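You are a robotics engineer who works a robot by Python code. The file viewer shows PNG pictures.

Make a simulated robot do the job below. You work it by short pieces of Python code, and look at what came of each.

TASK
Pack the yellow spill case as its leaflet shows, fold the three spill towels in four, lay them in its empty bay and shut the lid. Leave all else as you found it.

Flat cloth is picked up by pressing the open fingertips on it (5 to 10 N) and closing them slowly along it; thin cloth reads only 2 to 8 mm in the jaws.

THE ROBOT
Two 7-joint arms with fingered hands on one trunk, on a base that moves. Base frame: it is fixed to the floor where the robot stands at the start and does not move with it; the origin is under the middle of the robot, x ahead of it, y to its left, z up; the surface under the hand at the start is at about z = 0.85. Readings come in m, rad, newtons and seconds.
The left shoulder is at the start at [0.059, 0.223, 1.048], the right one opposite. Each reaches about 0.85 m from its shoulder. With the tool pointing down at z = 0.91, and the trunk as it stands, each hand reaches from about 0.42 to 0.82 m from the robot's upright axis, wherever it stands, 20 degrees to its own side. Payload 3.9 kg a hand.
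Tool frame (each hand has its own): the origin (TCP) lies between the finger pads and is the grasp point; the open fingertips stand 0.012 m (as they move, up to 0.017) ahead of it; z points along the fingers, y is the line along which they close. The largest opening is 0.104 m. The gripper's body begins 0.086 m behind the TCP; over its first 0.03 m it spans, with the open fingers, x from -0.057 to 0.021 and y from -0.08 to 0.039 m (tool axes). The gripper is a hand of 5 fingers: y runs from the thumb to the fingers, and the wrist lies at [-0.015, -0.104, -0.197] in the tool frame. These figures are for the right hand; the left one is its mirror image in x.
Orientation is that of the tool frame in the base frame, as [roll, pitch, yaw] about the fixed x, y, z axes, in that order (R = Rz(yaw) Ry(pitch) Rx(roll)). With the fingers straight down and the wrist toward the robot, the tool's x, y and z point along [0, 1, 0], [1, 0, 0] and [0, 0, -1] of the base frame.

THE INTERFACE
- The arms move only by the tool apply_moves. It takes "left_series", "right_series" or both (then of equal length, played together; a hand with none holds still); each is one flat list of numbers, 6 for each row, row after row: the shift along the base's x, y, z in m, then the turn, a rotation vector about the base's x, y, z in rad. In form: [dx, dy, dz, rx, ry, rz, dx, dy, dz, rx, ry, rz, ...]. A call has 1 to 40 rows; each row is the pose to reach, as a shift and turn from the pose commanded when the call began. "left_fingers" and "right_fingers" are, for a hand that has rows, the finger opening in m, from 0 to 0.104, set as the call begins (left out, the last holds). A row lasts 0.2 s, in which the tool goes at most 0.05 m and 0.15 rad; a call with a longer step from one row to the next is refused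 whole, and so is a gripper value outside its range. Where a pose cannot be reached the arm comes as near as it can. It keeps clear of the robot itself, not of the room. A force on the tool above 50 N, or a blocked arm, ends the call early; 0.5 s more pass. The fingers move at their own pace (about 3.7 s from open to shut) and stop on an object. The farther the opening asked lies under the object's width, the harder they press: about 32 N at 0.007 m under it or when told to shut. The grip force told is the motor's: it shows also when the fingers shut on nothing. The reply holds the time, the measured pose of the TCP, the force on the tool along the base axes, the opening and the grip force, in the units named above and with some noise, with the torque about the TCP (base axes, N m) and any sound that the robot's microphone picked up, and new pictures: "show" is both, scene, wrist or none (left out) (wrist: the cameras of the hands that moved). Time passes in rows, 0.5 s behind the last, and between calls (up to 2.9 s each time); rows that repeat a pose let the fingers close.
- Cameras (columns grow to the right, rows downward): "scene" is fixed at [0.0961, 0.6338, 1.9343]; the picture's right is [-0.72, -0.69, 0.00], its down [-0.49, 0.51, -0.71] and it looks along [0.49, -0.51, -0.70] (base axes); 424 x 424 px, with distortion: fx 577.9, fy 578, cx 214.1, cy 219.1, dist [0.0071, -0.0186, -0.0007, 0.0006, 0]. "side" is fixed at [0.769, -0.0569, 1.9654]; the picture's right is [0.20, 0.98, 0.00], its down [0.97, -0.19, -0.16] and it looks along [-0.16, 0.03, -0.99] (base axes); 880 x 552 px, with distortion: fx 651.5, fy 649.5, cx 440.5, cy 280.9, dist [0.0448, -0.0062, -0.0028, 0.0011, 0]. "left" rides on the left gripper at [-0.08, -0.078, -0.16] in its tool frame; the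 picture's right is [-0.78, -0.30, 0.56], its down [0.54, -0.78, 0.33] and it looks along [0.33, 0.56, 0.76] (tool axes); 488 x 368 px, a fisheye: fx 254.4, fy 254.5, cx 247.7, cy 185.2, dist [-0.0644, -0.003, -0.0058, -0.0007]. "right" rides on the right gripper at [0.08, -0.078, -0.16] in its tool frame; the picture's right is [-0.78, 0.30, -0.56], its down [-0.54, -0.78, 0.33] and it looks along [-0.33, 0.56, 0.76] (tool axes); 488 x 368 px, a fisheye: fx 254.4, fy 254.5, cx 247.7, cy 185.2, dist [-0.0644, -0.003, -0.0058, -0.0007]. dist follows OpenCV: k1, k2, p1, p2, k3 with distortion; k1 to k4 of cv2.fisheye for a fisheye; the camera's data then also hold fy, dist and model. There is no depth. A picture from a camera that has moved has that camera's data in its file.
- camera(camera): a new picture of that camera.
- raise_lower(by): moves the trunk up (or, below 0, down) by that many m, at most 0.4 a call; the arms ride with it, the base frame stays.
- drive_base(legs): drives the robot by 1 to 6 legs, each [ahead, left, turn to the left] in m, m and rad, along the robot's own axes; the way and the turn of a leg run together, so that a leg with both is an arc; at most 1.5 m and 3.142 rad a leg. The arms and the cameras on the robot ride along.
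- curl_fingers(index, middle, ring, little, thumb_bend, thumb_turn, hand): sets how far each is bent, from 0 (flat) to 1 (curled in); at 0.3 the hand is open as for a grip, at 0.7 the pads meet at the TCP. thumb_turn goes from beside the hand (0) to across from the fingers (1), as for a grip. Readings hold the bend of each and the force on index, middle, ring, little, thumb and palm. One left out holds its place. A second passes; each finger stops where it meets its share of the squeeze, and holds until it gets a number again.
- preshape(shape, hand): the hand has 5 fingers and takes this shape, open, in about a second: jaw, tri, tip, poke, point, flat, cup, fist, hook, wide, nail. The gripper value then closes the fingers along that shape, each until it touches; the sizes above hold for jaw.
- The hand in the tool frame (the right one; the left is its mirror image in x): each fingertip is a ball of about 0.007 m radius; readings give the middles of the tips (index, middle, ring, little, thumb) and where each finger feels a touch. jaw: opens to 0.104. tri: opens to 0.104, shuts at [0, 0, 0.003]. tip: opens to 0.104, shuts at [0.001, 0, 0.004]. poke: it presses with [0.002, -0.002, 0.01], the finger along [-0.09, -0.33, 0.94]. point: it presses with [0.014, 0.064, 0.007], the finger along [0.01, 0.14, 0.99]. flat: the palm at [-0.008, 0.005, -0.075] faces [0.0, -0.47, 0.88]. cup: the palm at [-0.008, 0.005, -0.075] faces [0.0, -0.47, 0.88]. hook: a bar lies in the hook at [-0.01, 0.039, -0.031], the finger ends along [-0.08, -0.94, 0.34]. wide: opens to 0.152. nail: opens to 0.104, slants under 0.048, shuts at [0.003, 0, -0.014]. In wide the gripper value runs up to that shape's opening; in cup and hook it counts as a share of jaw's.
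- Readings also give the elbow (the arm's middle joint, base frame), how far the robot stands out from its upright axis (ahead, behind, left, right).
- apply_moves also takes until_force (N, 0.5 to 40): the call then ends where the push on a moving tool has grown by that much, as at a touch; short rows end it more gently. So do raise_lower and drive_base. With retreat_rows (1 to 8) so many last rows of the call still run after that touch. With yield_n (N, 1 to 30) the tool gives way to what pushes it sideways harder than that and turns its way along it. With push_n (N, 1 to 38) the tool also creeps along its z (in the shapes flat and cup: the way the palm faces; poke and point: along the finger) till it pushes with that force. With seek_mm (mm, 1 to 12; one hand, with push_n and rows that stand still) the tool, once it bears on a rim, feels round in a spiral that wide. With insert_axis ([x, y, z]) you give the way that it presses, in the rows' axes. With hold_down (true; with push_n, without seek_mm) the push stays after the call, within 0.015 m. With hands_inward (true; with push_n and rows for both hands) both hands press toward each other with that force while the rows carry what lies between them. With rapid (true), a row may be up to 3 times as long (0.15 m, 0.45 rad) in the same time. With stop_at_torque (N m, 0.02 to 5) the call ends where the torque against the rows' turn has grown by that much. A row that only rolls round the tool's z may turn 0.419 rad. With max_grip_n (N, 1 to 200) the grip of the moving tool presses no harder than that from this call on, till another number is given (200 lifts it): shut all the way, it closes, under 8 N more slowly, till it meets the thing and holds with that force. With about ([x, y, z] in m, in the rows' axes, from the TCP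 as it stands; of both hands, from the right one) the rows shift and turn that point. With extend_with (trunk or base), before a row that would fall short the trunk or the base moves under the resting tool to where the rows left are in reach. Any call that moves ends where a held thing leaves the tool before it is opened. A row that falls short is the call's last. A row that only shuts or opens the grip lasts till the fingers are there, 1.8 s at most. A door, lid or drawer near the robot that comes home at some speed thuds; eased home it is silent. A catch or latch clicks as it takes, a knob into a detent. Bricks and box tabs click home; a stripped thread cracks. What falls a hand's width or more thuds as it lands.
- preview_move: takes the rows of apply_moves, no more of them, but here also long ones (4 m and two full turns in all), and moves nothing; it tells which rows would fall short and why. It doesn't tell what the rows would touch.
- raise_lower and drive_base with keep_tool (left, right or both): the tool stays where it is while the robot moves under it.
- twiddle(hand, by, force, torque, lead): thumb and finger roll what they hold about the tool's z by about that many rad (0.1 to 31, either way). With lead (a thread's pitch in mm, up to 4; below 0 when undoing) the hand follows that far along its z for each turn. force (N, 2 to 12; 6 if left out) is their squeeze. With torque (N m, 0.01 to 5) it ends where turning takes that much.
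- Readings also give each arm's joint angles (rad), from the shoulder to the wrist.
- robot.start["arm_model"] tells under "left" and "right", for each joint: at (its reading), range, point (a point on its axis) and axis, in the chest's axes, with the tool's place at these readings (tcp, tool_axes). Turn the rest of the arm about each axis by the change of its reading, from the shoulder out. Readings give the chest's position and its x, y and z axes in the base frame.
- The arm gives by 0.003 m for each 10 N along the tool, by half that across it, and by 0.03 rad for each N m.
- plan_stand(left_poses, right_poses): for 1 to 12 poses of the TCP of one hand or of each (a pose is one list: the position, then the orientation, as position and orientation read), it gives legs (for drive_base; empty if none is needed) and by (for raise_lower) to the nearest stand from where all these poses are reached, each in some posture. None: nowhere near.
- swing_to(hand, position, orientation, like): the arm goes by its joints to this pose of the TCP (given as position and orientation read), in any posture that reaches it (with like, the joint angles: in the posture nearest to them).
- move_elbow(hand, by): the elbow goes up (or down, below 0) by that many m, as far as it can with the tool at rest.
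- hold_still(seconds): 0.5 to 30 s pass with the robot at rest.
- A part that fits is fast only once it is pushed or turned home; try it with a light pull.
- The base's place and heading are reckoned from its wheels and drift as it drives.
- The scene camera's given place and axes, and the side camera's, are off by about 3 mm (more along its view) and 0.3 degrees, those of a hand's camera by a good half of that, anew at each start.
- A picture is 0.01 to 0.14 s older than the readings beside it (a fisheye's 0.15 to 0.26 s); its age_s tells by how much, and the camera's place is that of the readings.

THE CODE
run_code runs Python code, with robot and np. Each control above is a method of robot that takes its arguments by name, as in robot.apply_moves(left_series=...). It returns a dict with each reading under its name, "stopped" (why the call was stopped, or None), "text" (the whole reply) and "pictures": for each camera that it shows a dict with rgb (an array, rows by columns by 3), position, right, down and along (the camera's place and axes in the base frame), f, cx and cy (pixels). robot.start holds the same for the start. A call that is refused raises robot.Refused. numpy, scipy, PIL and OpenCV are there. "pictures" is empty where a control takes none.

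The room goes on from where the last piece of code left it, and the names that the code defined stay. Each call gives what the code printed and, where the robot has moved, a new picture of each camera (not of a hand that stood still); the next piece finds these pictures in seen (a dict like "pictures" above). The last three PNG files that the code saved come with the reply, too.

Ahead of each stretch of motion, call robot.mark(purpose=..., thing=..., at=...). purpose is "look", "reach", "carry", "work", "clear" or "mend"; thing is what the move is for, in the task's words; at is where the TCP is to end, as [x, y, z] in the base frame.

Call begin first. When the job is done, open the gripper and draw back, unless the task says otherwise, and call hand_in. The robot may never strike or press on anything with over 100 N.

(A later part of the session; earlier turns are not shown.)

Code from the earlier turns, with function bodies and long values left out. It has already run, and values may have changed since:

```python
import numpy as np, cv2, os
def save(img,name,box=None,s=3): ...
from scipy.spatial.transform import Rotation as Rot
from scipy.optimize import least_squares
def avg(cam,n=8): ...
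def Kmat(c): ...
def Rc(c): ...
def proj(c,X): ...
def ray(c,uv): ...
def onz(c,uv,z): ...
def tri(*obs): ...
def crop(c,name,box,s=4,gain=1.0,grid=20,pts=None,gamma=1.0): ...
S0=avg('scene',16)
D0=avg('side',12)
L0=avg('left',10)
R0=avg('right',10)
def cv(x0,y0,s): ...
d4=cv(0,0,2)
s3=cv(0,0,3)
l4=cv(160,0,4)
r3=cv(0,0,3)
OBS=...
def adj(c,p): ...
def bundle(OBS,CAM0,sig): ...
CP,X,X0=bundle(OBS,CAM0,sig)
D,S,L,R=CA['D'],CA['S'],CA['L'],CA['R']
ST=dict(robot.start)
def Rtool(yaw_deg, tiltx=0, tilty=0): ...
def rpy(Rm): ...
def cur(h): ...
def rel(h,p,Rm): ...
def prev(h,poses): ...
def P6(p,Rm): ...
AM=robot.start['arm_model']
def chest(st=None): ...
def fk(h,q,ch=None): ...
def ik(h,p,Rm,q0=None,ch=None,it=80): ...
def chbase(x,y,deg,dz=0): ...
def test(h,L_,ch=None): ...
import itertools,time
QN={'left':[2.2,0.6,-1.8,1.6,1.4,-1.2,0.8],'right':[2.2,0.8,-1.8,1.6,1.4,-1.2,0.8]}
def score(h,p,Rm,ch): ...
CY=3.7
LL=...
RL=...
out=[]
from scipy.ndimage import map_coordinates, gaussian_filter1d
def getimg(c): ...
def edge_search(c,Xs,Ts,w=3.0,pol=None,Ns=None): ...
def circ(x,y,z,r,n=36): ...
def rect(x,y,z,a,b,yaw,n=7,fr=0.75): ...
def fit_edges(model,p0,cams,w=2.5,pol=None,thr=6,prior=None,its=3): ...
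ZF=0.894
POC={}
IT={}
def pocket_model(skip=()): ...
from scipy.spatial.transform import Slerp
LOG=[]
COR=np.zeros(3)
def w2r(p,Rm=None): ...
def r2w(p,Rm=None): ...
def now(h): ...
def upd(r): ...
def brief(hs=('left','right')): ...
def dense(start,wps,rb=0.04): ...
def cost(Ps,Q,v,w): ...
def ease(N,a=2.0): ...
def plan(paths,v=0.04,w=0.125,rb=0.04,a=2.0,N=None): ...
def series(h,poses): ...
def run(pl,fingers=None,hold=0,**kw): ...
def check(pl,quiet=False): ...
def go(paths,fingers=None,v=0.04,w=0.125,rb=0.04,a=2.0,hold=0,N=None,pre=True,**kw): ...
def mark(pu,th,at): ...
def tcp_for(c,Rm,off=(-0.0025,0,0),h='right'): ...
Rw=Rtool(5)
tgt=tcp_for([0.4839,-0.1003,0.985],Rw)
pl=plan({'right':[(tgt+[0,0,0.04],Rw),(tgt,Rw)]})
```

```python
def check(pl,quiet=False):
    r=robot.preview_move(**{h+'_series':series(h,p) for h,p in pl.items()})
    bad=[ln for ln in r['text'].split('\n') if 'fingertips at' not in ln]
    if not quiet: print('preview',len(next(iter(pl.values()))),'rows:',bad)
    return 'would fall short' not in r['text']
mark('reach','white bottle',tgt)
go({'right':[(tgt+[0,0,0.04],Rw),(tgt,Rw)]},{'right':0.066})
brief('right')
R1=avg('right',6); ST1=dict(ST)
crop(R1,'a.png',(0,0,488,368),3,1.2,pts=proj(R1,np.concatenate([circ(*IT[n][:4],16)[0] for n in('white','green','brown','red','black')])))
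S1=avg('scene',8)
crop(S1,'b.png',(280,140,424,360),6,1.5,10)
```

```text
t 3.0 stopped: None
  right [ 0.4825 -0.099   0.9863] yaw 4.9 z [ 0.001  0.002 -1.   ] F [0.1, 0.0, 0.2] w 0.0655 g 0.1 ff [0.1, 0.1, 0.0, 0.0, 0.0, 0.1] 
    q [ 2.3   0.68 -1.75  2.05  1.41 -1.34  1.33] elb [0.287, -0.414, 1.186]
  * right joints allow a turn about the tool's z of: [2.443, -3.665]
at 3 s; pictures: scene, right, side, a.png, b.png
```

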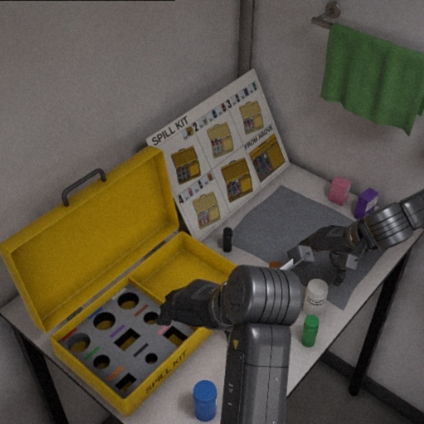

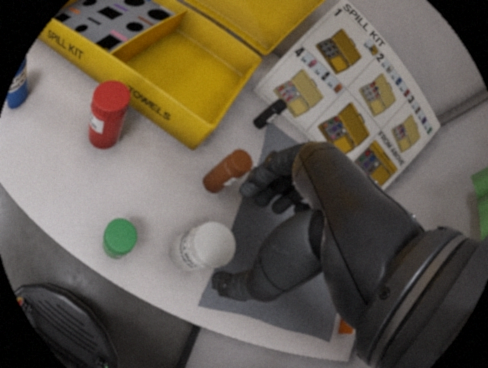

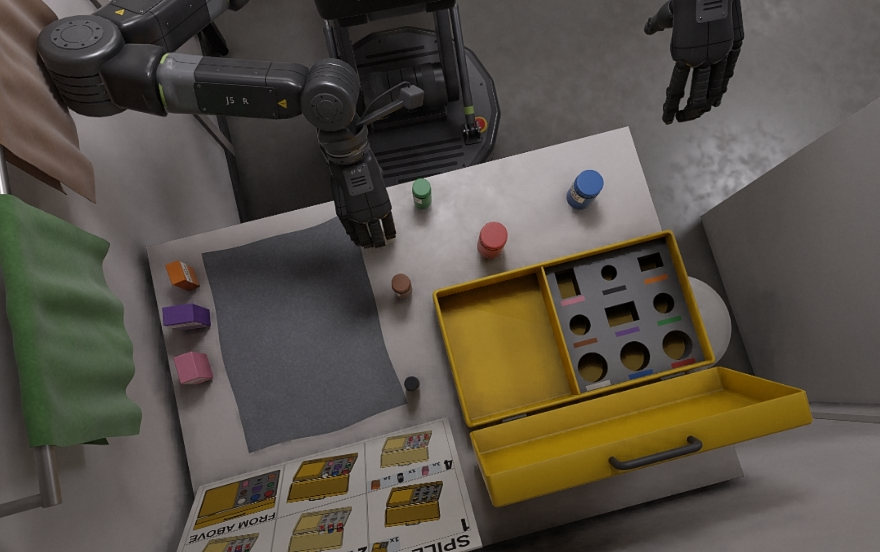

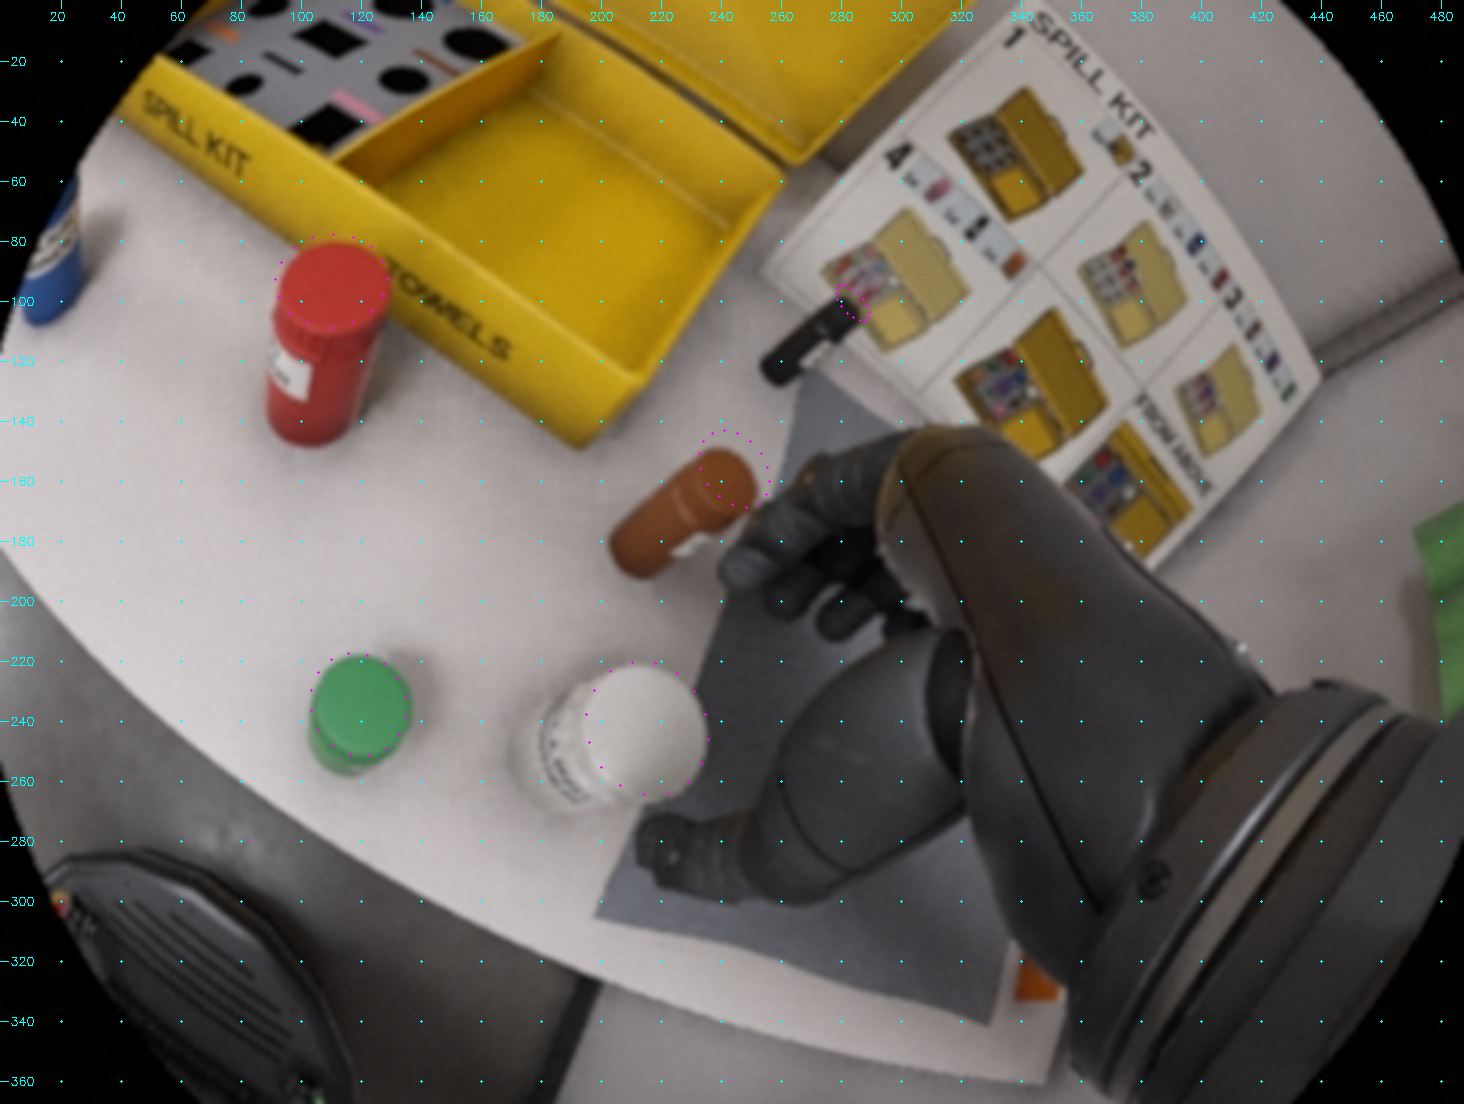

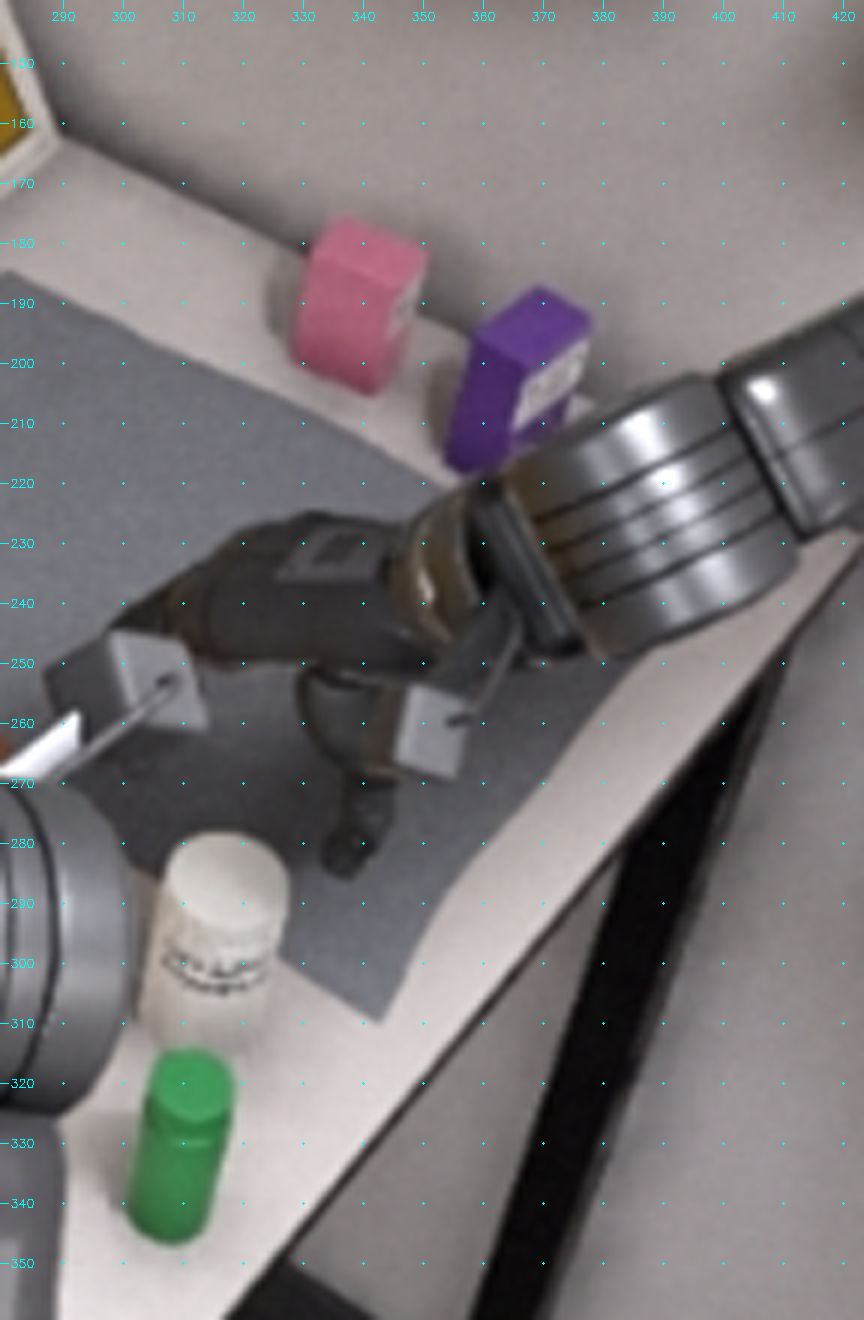

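```python
D1=avg('side',4)
both=np.concatenate([D0['f32'][0:260,0:200],D1['f32'][0:260,0:200]],1)
crop(both,'a.png',(0,0,400,260),3,1.5,0)
r3=cv(0,0,3); s6=cv(280,140,6)
VIEW={'D':('fix',D0),'S':('fix',S0),'L':('left',L0),'R':('right',R0),'R1':('right',R1)}
for n,uv in {'white':(644,731),'green':(361,706),'red':(336,287),'brown':(728,479),'black':(846,307),'tw0':(593,916),'tw1':(989,1027),'tabFR':(1044,1085),'leafTR':(1322,376),'pk':(244,84),'pbr':(405,80),'pw':(478,44)}.items(): OBS[n]['R1']=r3(*uv)
def adjh(c,p):
    # offsets in the camera's own axes
    q=dict(c); A=Rc(c); q['position']=np.array(c['position'])+A.T@p[:3]; B=(A.T@Rot.from_rotvec(p[3:]).as_matrix()).T
    q['right'],q['down'],q['along']=B; return q
def bundle2(OBS,VIEW):
    names=list(OBS); keys=['D','S','left','right']; vk=[k for k in VIEW if VIEW[k][0]!='fix']
    X0=np.array([X[n] if n in X else tri(*[(VIEW[k][1],uv) for k,uv in OBS[n].items()])[0] for n in names])
    nc=6*(len(keys)+len(vk))
    def cams(x):
        cp=x[:nc].reshape(-1,6); o={}
        for k,(ty,c) in VIEW.items():
            o[k]=adjh(c,cp[keys.index(k)]) if ty=='fix' else adjh(c,cp[keys.index(ty)]+cp[4+vk.index(k)])
        return o,cp
    def f(x):
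        o,cp=cams(x); Xs=x[nc:].reshape(-1,3); res=[]
        for k,c in o.items():
            idx=[j for j,n in enumerate(names) if k in OBS[n]]
            e=((proj(c,Xs[idx])-np.array([OBS[names[j]][k] for j in idx]))/0.25).ravel()
            res.append(np.sign(e)*np.sqrt(2*(np.sqrt(1+e**2)-1))+1e-3*e)
        sg=np.array([[.003,.003,.005,.004,.004,.004]]*2+[[.0017,.0017,.003,.0025,.0025,.0025]]*2+[[.0006]*3+[.001]*3]*len(vk))
        res.append((cp/sg).ravel()); return np.concatenate(res)
    s=least_squares(f,np.r_[np.zeros(nc),X0.ravel()],x_scale=0.001)
    o,cp=cams(s.x); return o,dict(zip(keys+vk,cp)),dict(zip(names,s.x[nc:].reshape(-1,3)))
CA,CP,X=bundle2(OBS,VIEW)
for k in CP: print(k,CP[k])
for n in X: print(n,X[n],[ (k,(proj(CA[k],X[n])[0]-OBS[n][k]).round(1).tolist()) for k in OBS[n]])
```

```text
D [ 0.0001  0.0004 -0.0002  0.0018  0.0017 -0.0033]
S [ 0.0005  0.0015 -0.0001 -0.001   0.0008 -0.0032]
left [0.0008 0.0002 0.0035 0.0013 0.001  0.0017]
right [ 0.001  -0.0007 -0.0037  0.0005  0.0009  0.    ]
L [0.0001 0.     0.0001 0.0002 0.0002 0.0003]
R [ 0.0004  0.0001 -0.0001 -0.0007 -0.0002  0.0011]
R1 [-0.0002 -0.0002 -0.      0.0007  0.0003 -0.0011]
pw [0.7822 0.195  0.8915] [('D', [0.1, 0.1]), ('S', [0.2, 0.0]), ('L', [-0.0, -0.1]), ('R', [0.2, 0.1]), ('R1', [-0.4, -0.1])]
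pb [0.7774 0.2669 0.8914] [('D', [0.0, 0.0]), ('S', [0.1, -0.0]), ('L', [0.0, 0.1]), ('R', [-0.0, -0.1])]
pr [0.7727 0.3385 0.8919] [('D', [-0.0, -0.0]), ('S', [-0.1, -0.2]), ('L', [0.0, 0.3]), ('R', [-0.0, 0.0])]
pbr [0.71   0.1907 0.8917] [('D', [-0.1, 0.0]), ('S', [-0.1, -0.1]), ('L', [-0.0, -0.1]), ('R', [-0.0, 0.1]), ('R1', [-0.2, -0.0])]
pg [0.7015 0.3341 0.8914] [('D', [0.1, 0.0]), ('S', [0.1, 0.1]), ('L', [0.0, -0.2]), ('R', [0.0, 0.1])]
pk [0.634  0.2579 0.8919] [('D', [0.0, -0.1]), ('S', [-0.0, -0.2]), ('L', [-0.2, -0.0]), ('R', [-0.1, 0.2]), ('R1', [0.1, 0.2])]
pp0 [0.6915 0.2362 0.8922] [('D', [0.1, 0.1]), ('S', [0.2, -0.2]), ('L', [-0.0, 0.1]), ('R', [-0.1, 0.1])]
pp1 [0.6881 0.2864 0.8924] [('D', [-0.1, 0.2]), ('S', [0.1, -0.1]), ('L', [-0.1, 0.2]), ('R', [-0.4, -0.1])]
pp2 [0.7204 0.2882 0.8916] [('D', [-0.4, -0.0]), ('S', [-0.1, 0.1]), ('L', [-0.0, 0.1]), ('R', [0.0, -0.3])]
pp3 [0.7237 0.2383 0.8912] [('D', [-0.1, -0.1]), ('S', [-0.1, -0.0]), ('L', [-0.2, 0.1]), ('R', [0.3, 0.1])]
pi2 [0.6606 0.2032 0.8911] [('D', [-0.6, -0.1]), ('S', [-0.2, 0.1]), ('L', [-0.2, -0.1])]
pi3 [0.6629 0.1714 0.8906] [('D', [0.0, -0.0]), ('S', [-0.1, 0.1]), ('L', [0.1, -0.2])]
po0 [0.6188 0.3095 0.8916] [('D', [0.2, 0.0]), ('S', [-0.0, -0.1]), ('L', [1.0, 0.1])]
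po2 [0.6402 0.3496 0.8914] [('D', [-0.0, -0.1]), ('S', [-0.1, 0.1]), ('L', [0.1, -0.3])]
po3 [0.6431 0.311  0.8915] [('D', [0.2, -0.0]), ('S', [0.0, 0.1]), ('L', [0.2, -0.2])]
tw0 [ 0.4318 -0.1458  0.855 ] [('D', [-0.0, -0.1]), ('S', [-0.3, 0.0]), ('R', [-0.1, 0.4]), ('R1', [0.1, -0.1])]
tw1 [ 0.4606 -0.4159  0.8551] [('D', [0.0, 0.0]), ('S', [0.0, -0.6]), ('R', [-0.8, 0.7]), ('R1', [-0.0, -0.1])]
tw2 [ 0.8096 -0.3847  0.854 ] [('D', [0.2, 0.1]), ('S', [0.3, 0.0]), ('L', [0.4, -0.2])]
tabFL [0.3738 0.3666 0.8455] [('D', [0.1, -0.0]), ('L', [0.2, -0.0])]
tabFR [ 0.4313 -0.5078  0.8544] [('D', [-0.1, -0.0]), ('R', [-0.4, 0.3]), ('R1', [0.1, -0.5])]
blue [0.4867 0.2486 0.9344] [('D', [-0.3, 0.1]), ('S', [0.3, 0.1]), ('L', [-0.5, -0.1]), ('R', [-0.5, -0.1])]
red [0.5426 0.0771 0.9355] [('D', [0.1, 0.1]), ('L', [0.2, -0.3]), ('R', [0.2, 0.0]), ('R1', [-0.5, 0.0])]
green [ 0.4392 -0.0226  0.9299] [('D', [0.0, 0.1]), ('S', [0.5, -0.0]), ('L', [0.4, 0.7]), ('R', [0.1, -0.2]), ('R1', [0.0, -0.1])]
white [ 0.4834 -0.1005  0.9364] [('D', [-0.1, -0.2]), ('S', [-0.1, 0.2]), ('L', [-0.1, 0.0]), ('R', [0.2, -0.1]), ('R1', [0.0, 0.0])]
brown [ 0.59  -0.085  0.933] [('D', [-0.1, -0.1]), ('L', [0.0, 0.2]), ('R', [0.5, -0.2]), ('R1', [-0.1, -0.1])]
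black [ 0.7515 -0.0979  0.9242] [('D', [0.1, -0.1]), ('S', [-0.0, 0.2]), ('L', [-0.6, 0.3]), ('R', [0.5, -0.4]), ('R1', [0.4, 0.7])]
leafTL [ 0.9653 -0.0414  1.1166] [('S', [-0.0, 0.1]), ('R', [0.1, -0.0])]
leafTR [ 0.991  -0.4539  1.1205] [('S', [-0.1, -0.1]), ('R', [-0.9, 0.0]), ('R1', [0.5, 0.1])]
at 3 s; pictures: a.png
```

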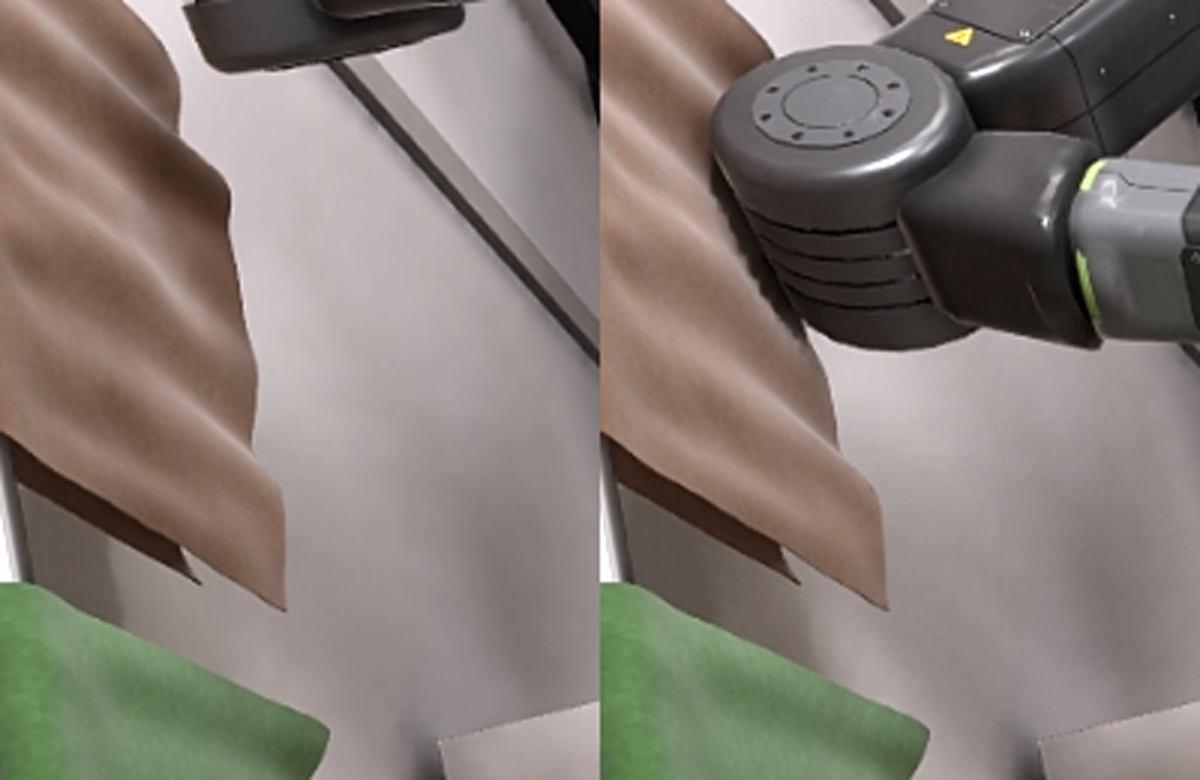

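```python
D,S=CA['D'],CA['S']; HE={'left':CP['left'],'right':CP['right']}
ZF=0.8915; ZT=0.853
for n in list(POC):
    p0=POC[n]
    mod=(lambda q:circ(q[0],q[1],ZF,q[2])) if len(p0)==3 else (lambda q:rect(q[0],q[1],ZF,*q[2:]))
    POC[n],e,m=fit_edges(mod,p0,[D],pol=[0.2,0.3,0.6])
print(POC)
Rw=Rtool(-25)
g=tcp_for([0.4835,-0.1005,0.9364-0.010],Rw)
mark('reach','white bottle',g)
go({'right':[(g+[0,0,0.03],Rtool(-20)),(g,Rw)]},v=0.02,w=0.12)
brief('right')
def grip(h,wid,n=20,rows=4):
    p=now(h); r=run({h:[p]*rows},{h:wid},max_grip_n=n); return r
grip('right',0.033,20,4)
brief('right'); print(ST['right_fingertips'],ST['right_bend'])
```

```text
{'white': array([0.7821, 0.1953, 0.0242]), 'blue': array([0.7775, 0.2669, 0.0242]), 'red': array([0.773 , 0.3387, 0.0242]), 'brown': array([0.7104, 0.1908, 0.0172]), 'green': array([0.7014, 0.334 , 0.0172]), 'black': array([0.6342, 0.2579, 0.0131]), 'purple': array([0.706 , 0.2624, 0.0326, 0.0506, 0.0581]), 'pink': array([0.6388, 0.1862, 0.0468, 0.0327, 0.0596]), 'orange': array([0.6297, 0.3295, 0.0246, 0.0386, 0.055 ])}
t 4.8 stopped: None
  right [ 0.4841 -0.098   0.9259] yaw -24.9 z [-0.004 -0.    -1.   ] F [0.0, 0.2, 0.0] w 0.0655 g 0.0 ff [0.1, 0.1, 0.0, 0.0, 0.0, 0.0] 
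    q [ 2.24  0.49 -1.87  2.03  1.34 -1.56  1.94] elb [0.3241, -0.36, 1.185]
  * right joints allow a turn about the tool's z of: [1.745, -4.363]
t 6.4 stopped: None
  right [ 0.4845 -0.0981  0.9261] yaw -24.8 z [-0.004 -0.    -1.   ] F [0.1, -0.2, 0.1] w 0.0377 g 14.0 ff [6.3, 6.2, 0.1, 0.0, 11.5, 0.1] 
    q [ 2.24  0.49 -1.87  2.03  1.34 -1.56  1.94] elb [0.3241, -0.36, 1.185]
  * right joints allow a turn about the tool's z of: [1.745, -4.363]
[[0.0063, 0.026, 0.0044], [-0.0112, 0.0281, 0.0043], [-0.0271, 0.0208, 0.0007], [-0.0415, 0.0224, -0.0119], [-0.0001, -0.0254, 0.0022]] [0.56, 0.54, 0.59, 0.6, 0.55, 1.0]
at 6 s; pictures: scene, right, side
```

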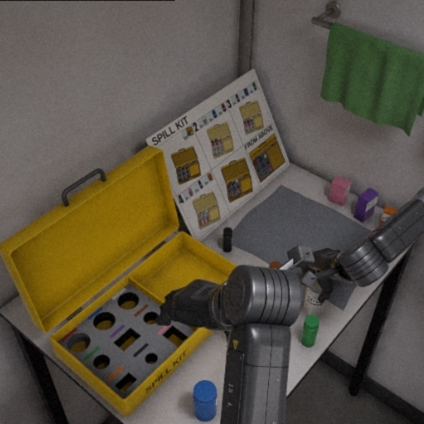

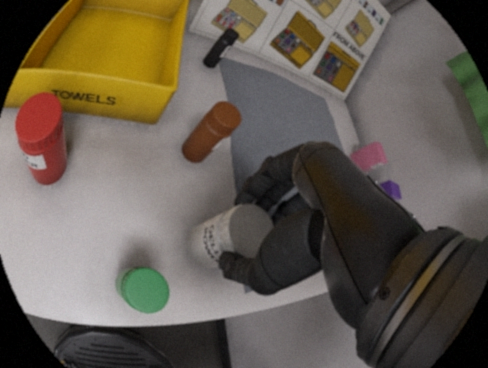

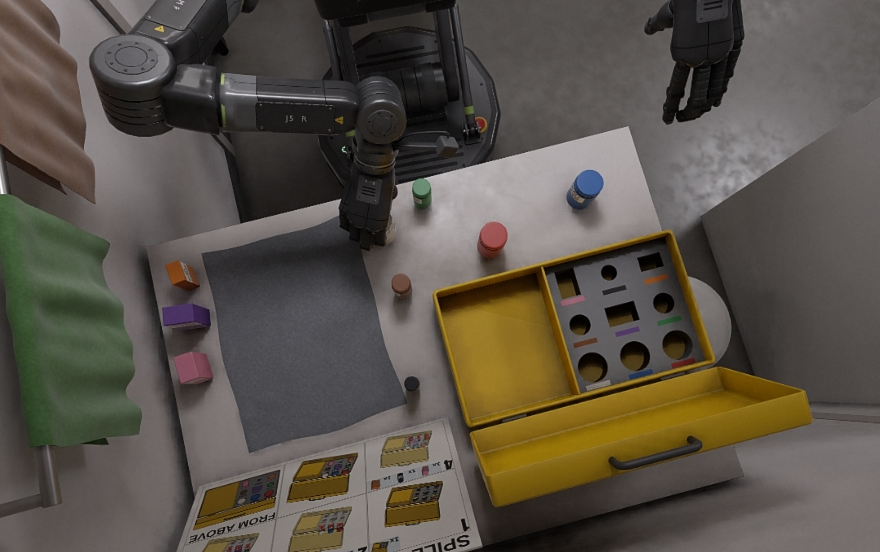

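```python
def wcam(h,n=6):
    c=adjh(avg(h,n),HE[h])
    Rz=Rot.from_euler('z',COR[2]).as_matrix()
    c['position']=r2w(c['position'])
    for k in('right','down','along'): c[k]=Rz.T@c[k]
    return c
def fcam(k,n=6): return adjh(avg({'D':'side','S':'scene'}[k],n),CP[k])
def cyl_wire(x,y,zt,r,H,tx=0,ty=0,n=24):
    Rm=Rot.from_rotvec([tx,ty,0]).as_matrix(); c=np.array([x,y,zt])
    return np.concatenate([c+circ(0,0,0,r,n)[0]@Rm.T,c+circ(0,0,-H,r,n)[0]@Rm.T])
R2=wcam('right'); S2=fcam('S')
W=cyl_wire(0.4835,-0.1005,0.9364,0.0215,0.0834)
crop(R2,'a.png',(170,170,310,300),8,1.5,10,pts=proj(R2,W))
crop(S2,'b.png',(280,240,380,350),8,1.5,10,pts=proj(S2,W))
W=np.concatenate([cyl_wire(*X[n],r,X[n][2]-ZT) for n,r in(('red',.0215),('green',.0147),('brown',.0147),('black',.011))])
crop(R2,'c.png',(0,0,300,330),4,1.2,20,pts=proj(R2,W))
```

```text
at 6 s; pictures: a.png, b.png, c.png
```

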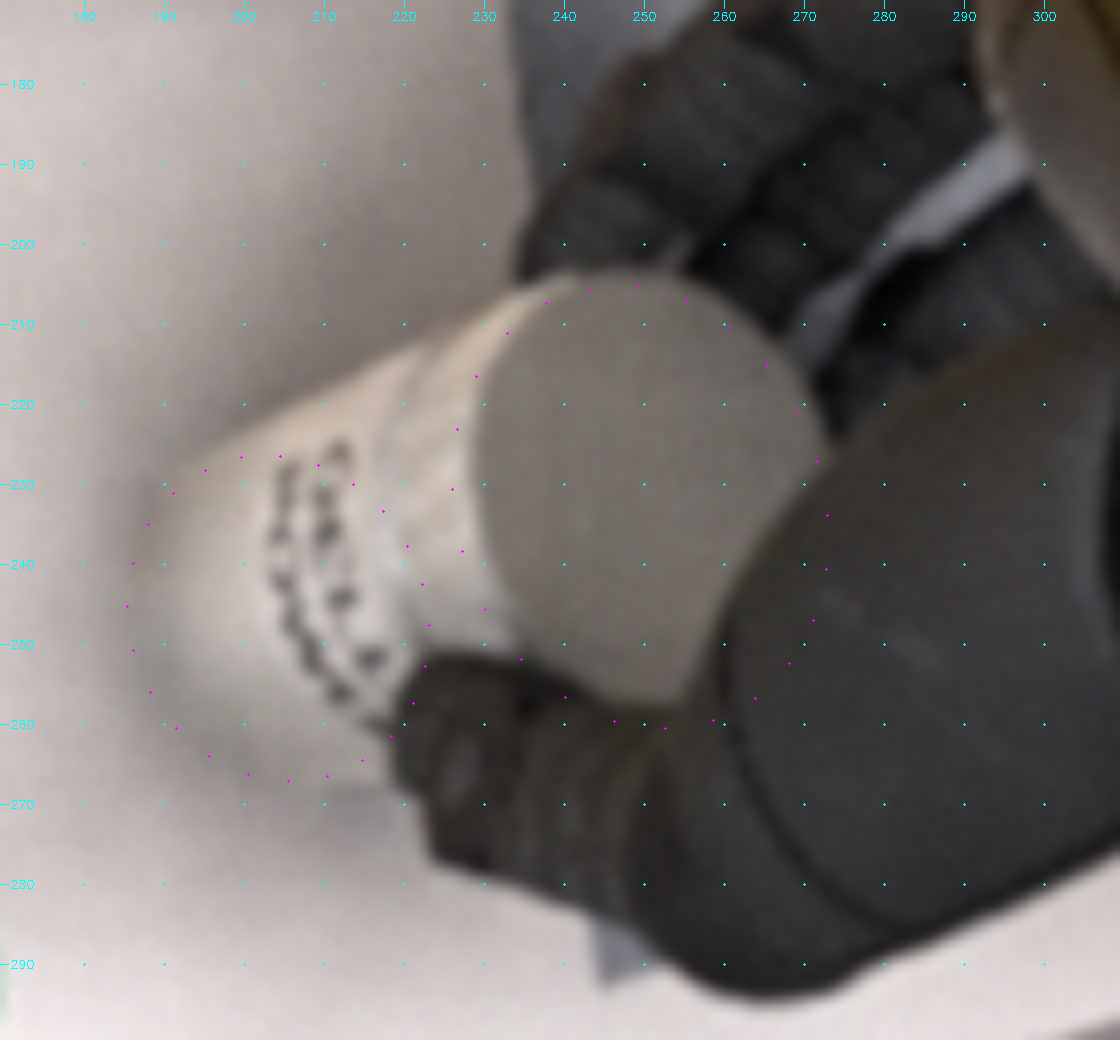

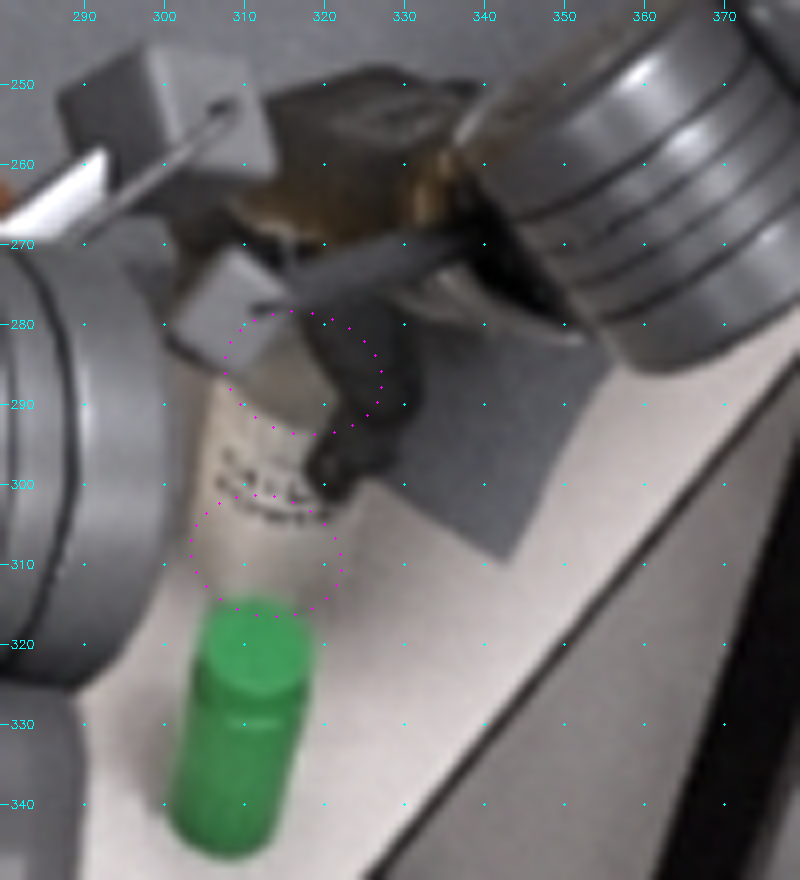

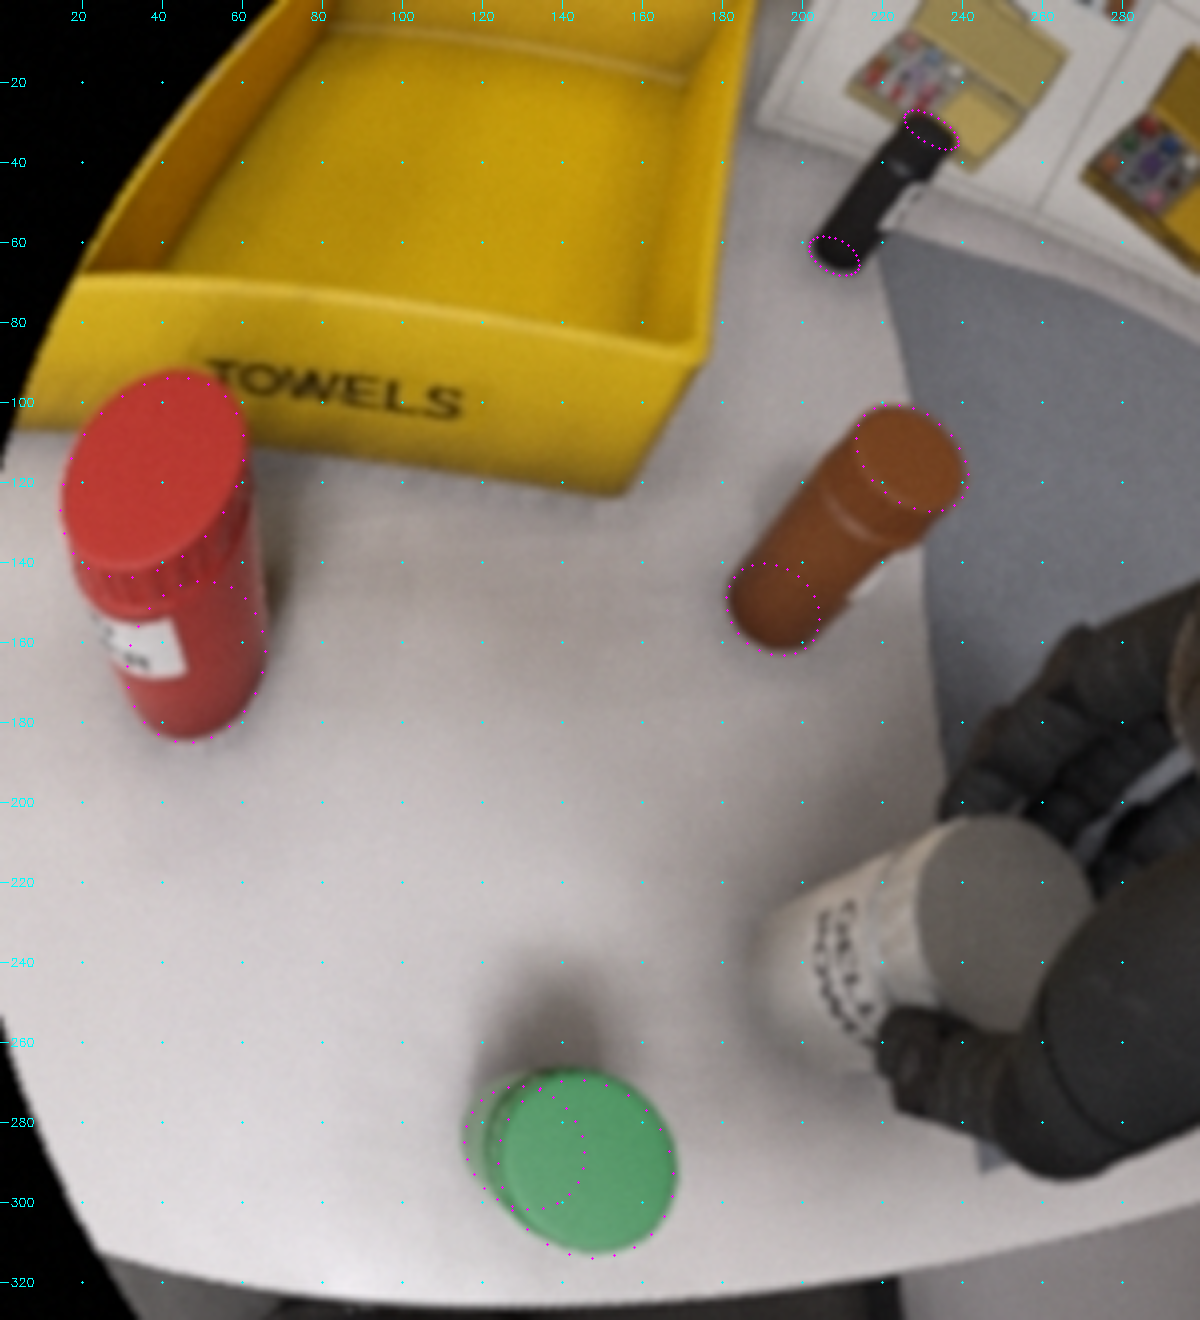

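```python
def ik_sw(h,p,Rm,ch,up=25):
    # IK with the elbow held 'up' degrees over the horizontal, outward
    q,e,pts=ik(h,p,Rm,QN[h],ch); rg=np.array(AM[h]['range'])
    sh,wr=pts[1],pts[5]; a=wr-sh; dd=np.linalg.norm(a); a/=dd
    l1,l2=0.3282,0.3031; x=(dd**2+l1**2-l2**2)/(2*dd); r=np.sqrt(max(0,l1**2-x**2))
    o=np.cross(a,[0,0,1]); o/=np.linalg.norm(o); u=np.cross(o,a); o=o if h=='right' else -o
    E=sh+a*x+r*(np.cos(np.radians(up))*o+np.sin(np.radians(up))*u)
    def f(q):
        t,Rt,pts,_=fk(h,q,ch); return np.r_[t-p,0.3*Rot.from_matrix(Rt@Rm.T).as_rotvec(),0.05*(pts[3]-E)]
    s=least_squares(f,np.clip(q,rg[:,0]+.011,rg[:,1]-.011),bounds=(rg[:,0]+.01,rg[:,1]-.01),max_nfev=40)
    return s.x,np.linalg.norm(s.fun[:6]),fk(h,s.x,ch)[2],dd
CY=3.55
LL=[('blue',[0.487,0.248,0.925],Rtool(-10)),('pb',[0.777,0.267,0.98],Rtool(CY)),('red',[0.542,0.077,0.925],Rtool(-15)),('pr',[0.772,0.338,0.98],Rtool(CY)),('green',[0.44,-0.022,0.925],Rtool(-40)),('pg',[0.701,0.334,0.97],Rtool(CY))]
RL=[('pw',[0.781,0.195,1.0],Rtool(8)),('brown',[0.59,-0.085,0.925],Rtool(10)),('pbr',[0.709,0.19,0.97],Rtool(20)),('purple',[0.573,-0.44,0.92],Rtool(-93)),('purple2',[0.573,-0.44,0.92],Rtool(-3,0,-25)),('pp',[0.705,0.262,0.96],Rtool(93.7)),('pp2',[0.705,0.262,0.96],Rtool(3.5,0,-25)),('pink',[0.658,-0.44,0.92],Rtool(-82)),('ppi',[0.64,0.186,0.96],Rtool(93.7)),('black',[0.751,-0.098,0.92],Rtool(20)),('pk',[0.634,0.258,0.96],Rtool(45)),('orange',[0.506,-0.435,0.92],Rtool(-76)),('po',[0.63,0.33,0.96],Rtool(CY))]
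for b in((0.09,0.15,4),(0.10,0.14,8)):
    print(b); ch=chbase(*b)
    for h,L_ in(('left',LL),('right',RL)):
        for n,p,Rm in L_:
            q,e,pts,dd=ik_sw(h,np.array(p),Rm,ch); print(f'{n:8s} e {e:.3f} d {dd:.2f}',q.round(2),pts[3].round(2))
```

```text
(0.09, 0.15, 4)
blue     e 0.000 d 0.28 [ 2.38  0.63 -1.93  2.35  1.3  -1.17  1.56] [0.35 0.57 1.21]
pb       e 0.000 d 0.56 [ 2.17  0.23 -1.95  1.07  1.58 -1.09  0.87] [0.43 0.45 1.17]
red      e 0.000 d 0.41 [ 2.2   0.11 -1.77  1.85  1.31 -1.22  1.52] [0.43 0.41 1.19]
pr       e 0.000 d 0.55 [ 2.21  0.38 -2.01  1.15  1.62 -1.04  0.79] [0.41 0.5  1.18]
green    e 0.000 d 0.40 [ 2.2  -0.09 -1.66  1.88  1.32 -1.11  1.37] [0.43 0.35 1.19]
pg       e 0.000 d 0.48 [ 2.31  0.54 -2.04  1.55  1.51 -1.06  1.04] [0.37 0.55 1.2 ]
pw       e 0.000 d 0.59 [ 2.16  0.06 -1.89  0.89  1.63 -1.14  0.8 ] [ 0.47 -0.05  1.17]
brown    e 0.000 d 0.34 [ 2.78  1.02 -2.56  2.14  1.42 -0.87  0.98] [ 0.29 -0.33  1.19]
pbr      e 0.000 d 0.51 [ 2.21  0.27 -1.91  1.38  1.56 -1.02  0.89] [ 0.46 -0.12  1.19]
purple   e 0.000 d 0.48 [ 2.69  1.27 -2.56  1.52  1.19 -1.68  1.79] [ 0.26 -0.37  1.13]
purple2  e 0.000 d 0.43 [ 0.38  1.99 -0.42  1.77  1.31 -0.77  0.33] [ 0.18 -0.37  1.18]
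pp       e 0.000 d 0.62 [ 2.03 -0.06 -1.93  0.56  2.59 -1.28 -1.06] [ 0.48 -0.01  1.13]
pp2      e 0.000 d 0.59 [ 2.07 -0.28 -1.82  0.83  1.27 -1.56  0.93] [0.45 0.06 1.14]
pink     e 0.000 d 0.54 [ 2.46  1.03 -2.52  1.21  1.35 -1.4   1.58] [ 0.33 -0.33  1.15]
ppi      e 0.000 d 0.53 [ 2.19  0.34 -1.97  1.27  2.54 -1.03 -0.91] [ 0.46 -0.14  1.18]
black    e 0.000 d 0.50 [ 2.3   0.8  -2.26  1.42  1.85 -0.76  0.23] [ 0.39 -0.28  1.16]
pk       e 0.000 d 0.49 [ 2.21  0.24 -1.87  1.51  1.68 -0.87  0.61] [ 0.46 -0.11  1.19]
orange   e 0.000 d 0.41 [ 0.4   2.03 -0.4   1.86  1.3  -1.32  1.66] [ 0.17 -0.37  1.19]
po       e 0.000 d 0.53 [ 2.16 -0.13 -1.76  1.25  1.4  -1.36  1.43] [0.46 0.01 1.17]
(0.1, 0.14, 8)
blue     e 0.000 d 0.28 [ 2.36  0.59 -1.9   2.34  1.3  -1.15  1.53] [0.33 0.57 1.21]
pb       e 0.000 d 0.57 [ 2.16  0.16 -1.92  1.03  1.6  -1.09  0.84] [0.42 0.45 1.17]
red      e 0.000 d 0.41 [ 2.19  0.07 -1.75  1.85  1.31 -1.21  1.5 ] [0.42 0.41 1.19]
pr       e 0.000 d 0.56 [ 2.19  0.32 -1.98  1.12  1.64 -1.03  0.75] [0.4  0.49 1.18]
green    e 0.000 d 0.40 [ 2.2  -0.13 -1.64  1.89  1.32 -1.1   1.35] [0.42 0.35 1.19]
pg       e 0.000 d 0.48 [ 2.28  0.48 -2.    1.52  1.52 -1.05  1.01] [0.37 0.54 1.19]
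pw       e 0.000 d 0.57 [ 2.19  0.17 -1.91  1.05  1.58 -1.15  0.91] [ 0.49 -0.07  1.18]
brown    e 0.000 d 0.31 [ 2.84  1.17 -2.56  2.23  1.36 -1.01  1.01] [ 0.31 -0.36  1.16]
pbr      e 0.000 d 0.49 [ 2.24  0.35 -1.93  1.48  1.53 -1.04  0.98] [ 0.48 -0.13  1.19]
purple   e 0.000 d 0.46 [ 2.86  1.47 -2.56  1.63  1.03 -1.85  1.74] [ 0.27 -0.39  1.08]
purple2  e 0.000 d 0.41 [ 0.66  2.06 -0.72  1.85  1.29 -0.77  0.35] [ 0.18 -0.37  1.18]
pp       e 0.000 d 0.60 [ 2.08  0.1  -1.94  0.81  2.56 -1.16 -0.96] [ 0.5  -0.04  1.15]
pp2      e 0.000 d 0.58 [ 2.09 -0.18 -1.83  0.96  1.28 -1.6   1.02] [0.48 0.05 1.15]
pink     e 0.000 d 0.52 [ 2.61  1.2  -2.56  1.34  1.23 -1.5   1.61] [ 0.33 -0.36  1.14]
ppi      e 0.000 d 0.51 [ 2.23  0.44 -2.01  1.39  2.51 -0.97 -0.83] [ 0.48 -0.16  1.18]
black    e 0.000 d 0.48 [ 2.42  0.9  -2.37  1.54  1.78 -0.74  0.33] [ 0.4  -0.29  1.17]
pk       e 0.000 d 0.47 [ 2.24  0.31 -1.88  1.6   1.63 -0.89  0.71] [ 0.48 -0.11  1.19]
orange   e 0.000 d 0.39 [ 0.66  2.09 -0.67  1.94  1.29 -1.31  1.67] [ 0.17 -0.37  1.19]
po       e 0.000 d 0.52 [ 2.17 -0.07 -1.77  1.33  1.39 -1.39  1.5 ] [0.48 0.01 1.18]
at 6 s; pictures: none, as the robot has not moved
```

```python
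p,Rm=now('right'); HOLD=Rm.T@(np.array([0.4835,-0.1005,0.9364])-p); print('top centre in tool',HOLD)
mark('carry','white bottle',[0.782,0.197,0.99])
go({'right':[(p+[0,0,0.06],Rm),(p+[0.03,0.0,0.12],Rtool(-20))]},v=0.035)
brief('right')
th=np.radians(6); v=Rot.from_euler('z',-th/2).apply([0.098,0.15,0])
r=upd(robot.drive_base(legs=[[float(v[0]),float(v[1]),float(th)]]))
brief(); print(ST['robot x, y, heading'],ST['chest position'])
```

```text
top centre in tool [-0.0026  0.0001 -0.0103]
t 8.1 stopped: None
  right [ 0.5145 -0.0977  1.0464] yaw -20.1 z [ 0.    -0.004 -1.   ] F [0.1, -0.1, -1.1] w 0.036 g 14.9 ff [6.7, 6.8, 0.1, 0.1, 12.5, 0.1] 
    q [ 2.4   0.48 -1.75  1.78  1.51 -1.61  1.58] elb [0.299, -0.358, 1.227]
  * right joints allow a turn about the tool's z of: [1.745, -2.793]
t 10.1 stopped: None
  left [0.5096 0.4835 1.207 ] yaw 6.1 z [-0.006 -0.006 -1.   ] F [0.2, 0.2, 0.0] w 0.1038 g 0.0 ff [0.0, 0.0, 0.1, 0.1, 0.1, 0.1] 
    q [ 2.67  0.94 -1.6   1.63  1.76 -1.77  0.71] elb [0.231, 0.645, 1.214]
  right [0.6214 0.1101 1.0455] yaw -14.0 z [ 0.001 -0.003 -1.   ] F [0.0, 0.2, -0.8] w 0.0357 g 13.5 ff [6.1, 6.3, 0.0, 0.1, 11.2, 0.1] 
    q [ 2.4   0.48 -1.75  1.78  1.51 -1.61  1.58] elb [0.433, -0.173, 1.226]
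[0.102, 0.1516, 0.104] [0.1204, 0.1558, 1.0535]
at 10 s; pictures: scene, right, left, side
```

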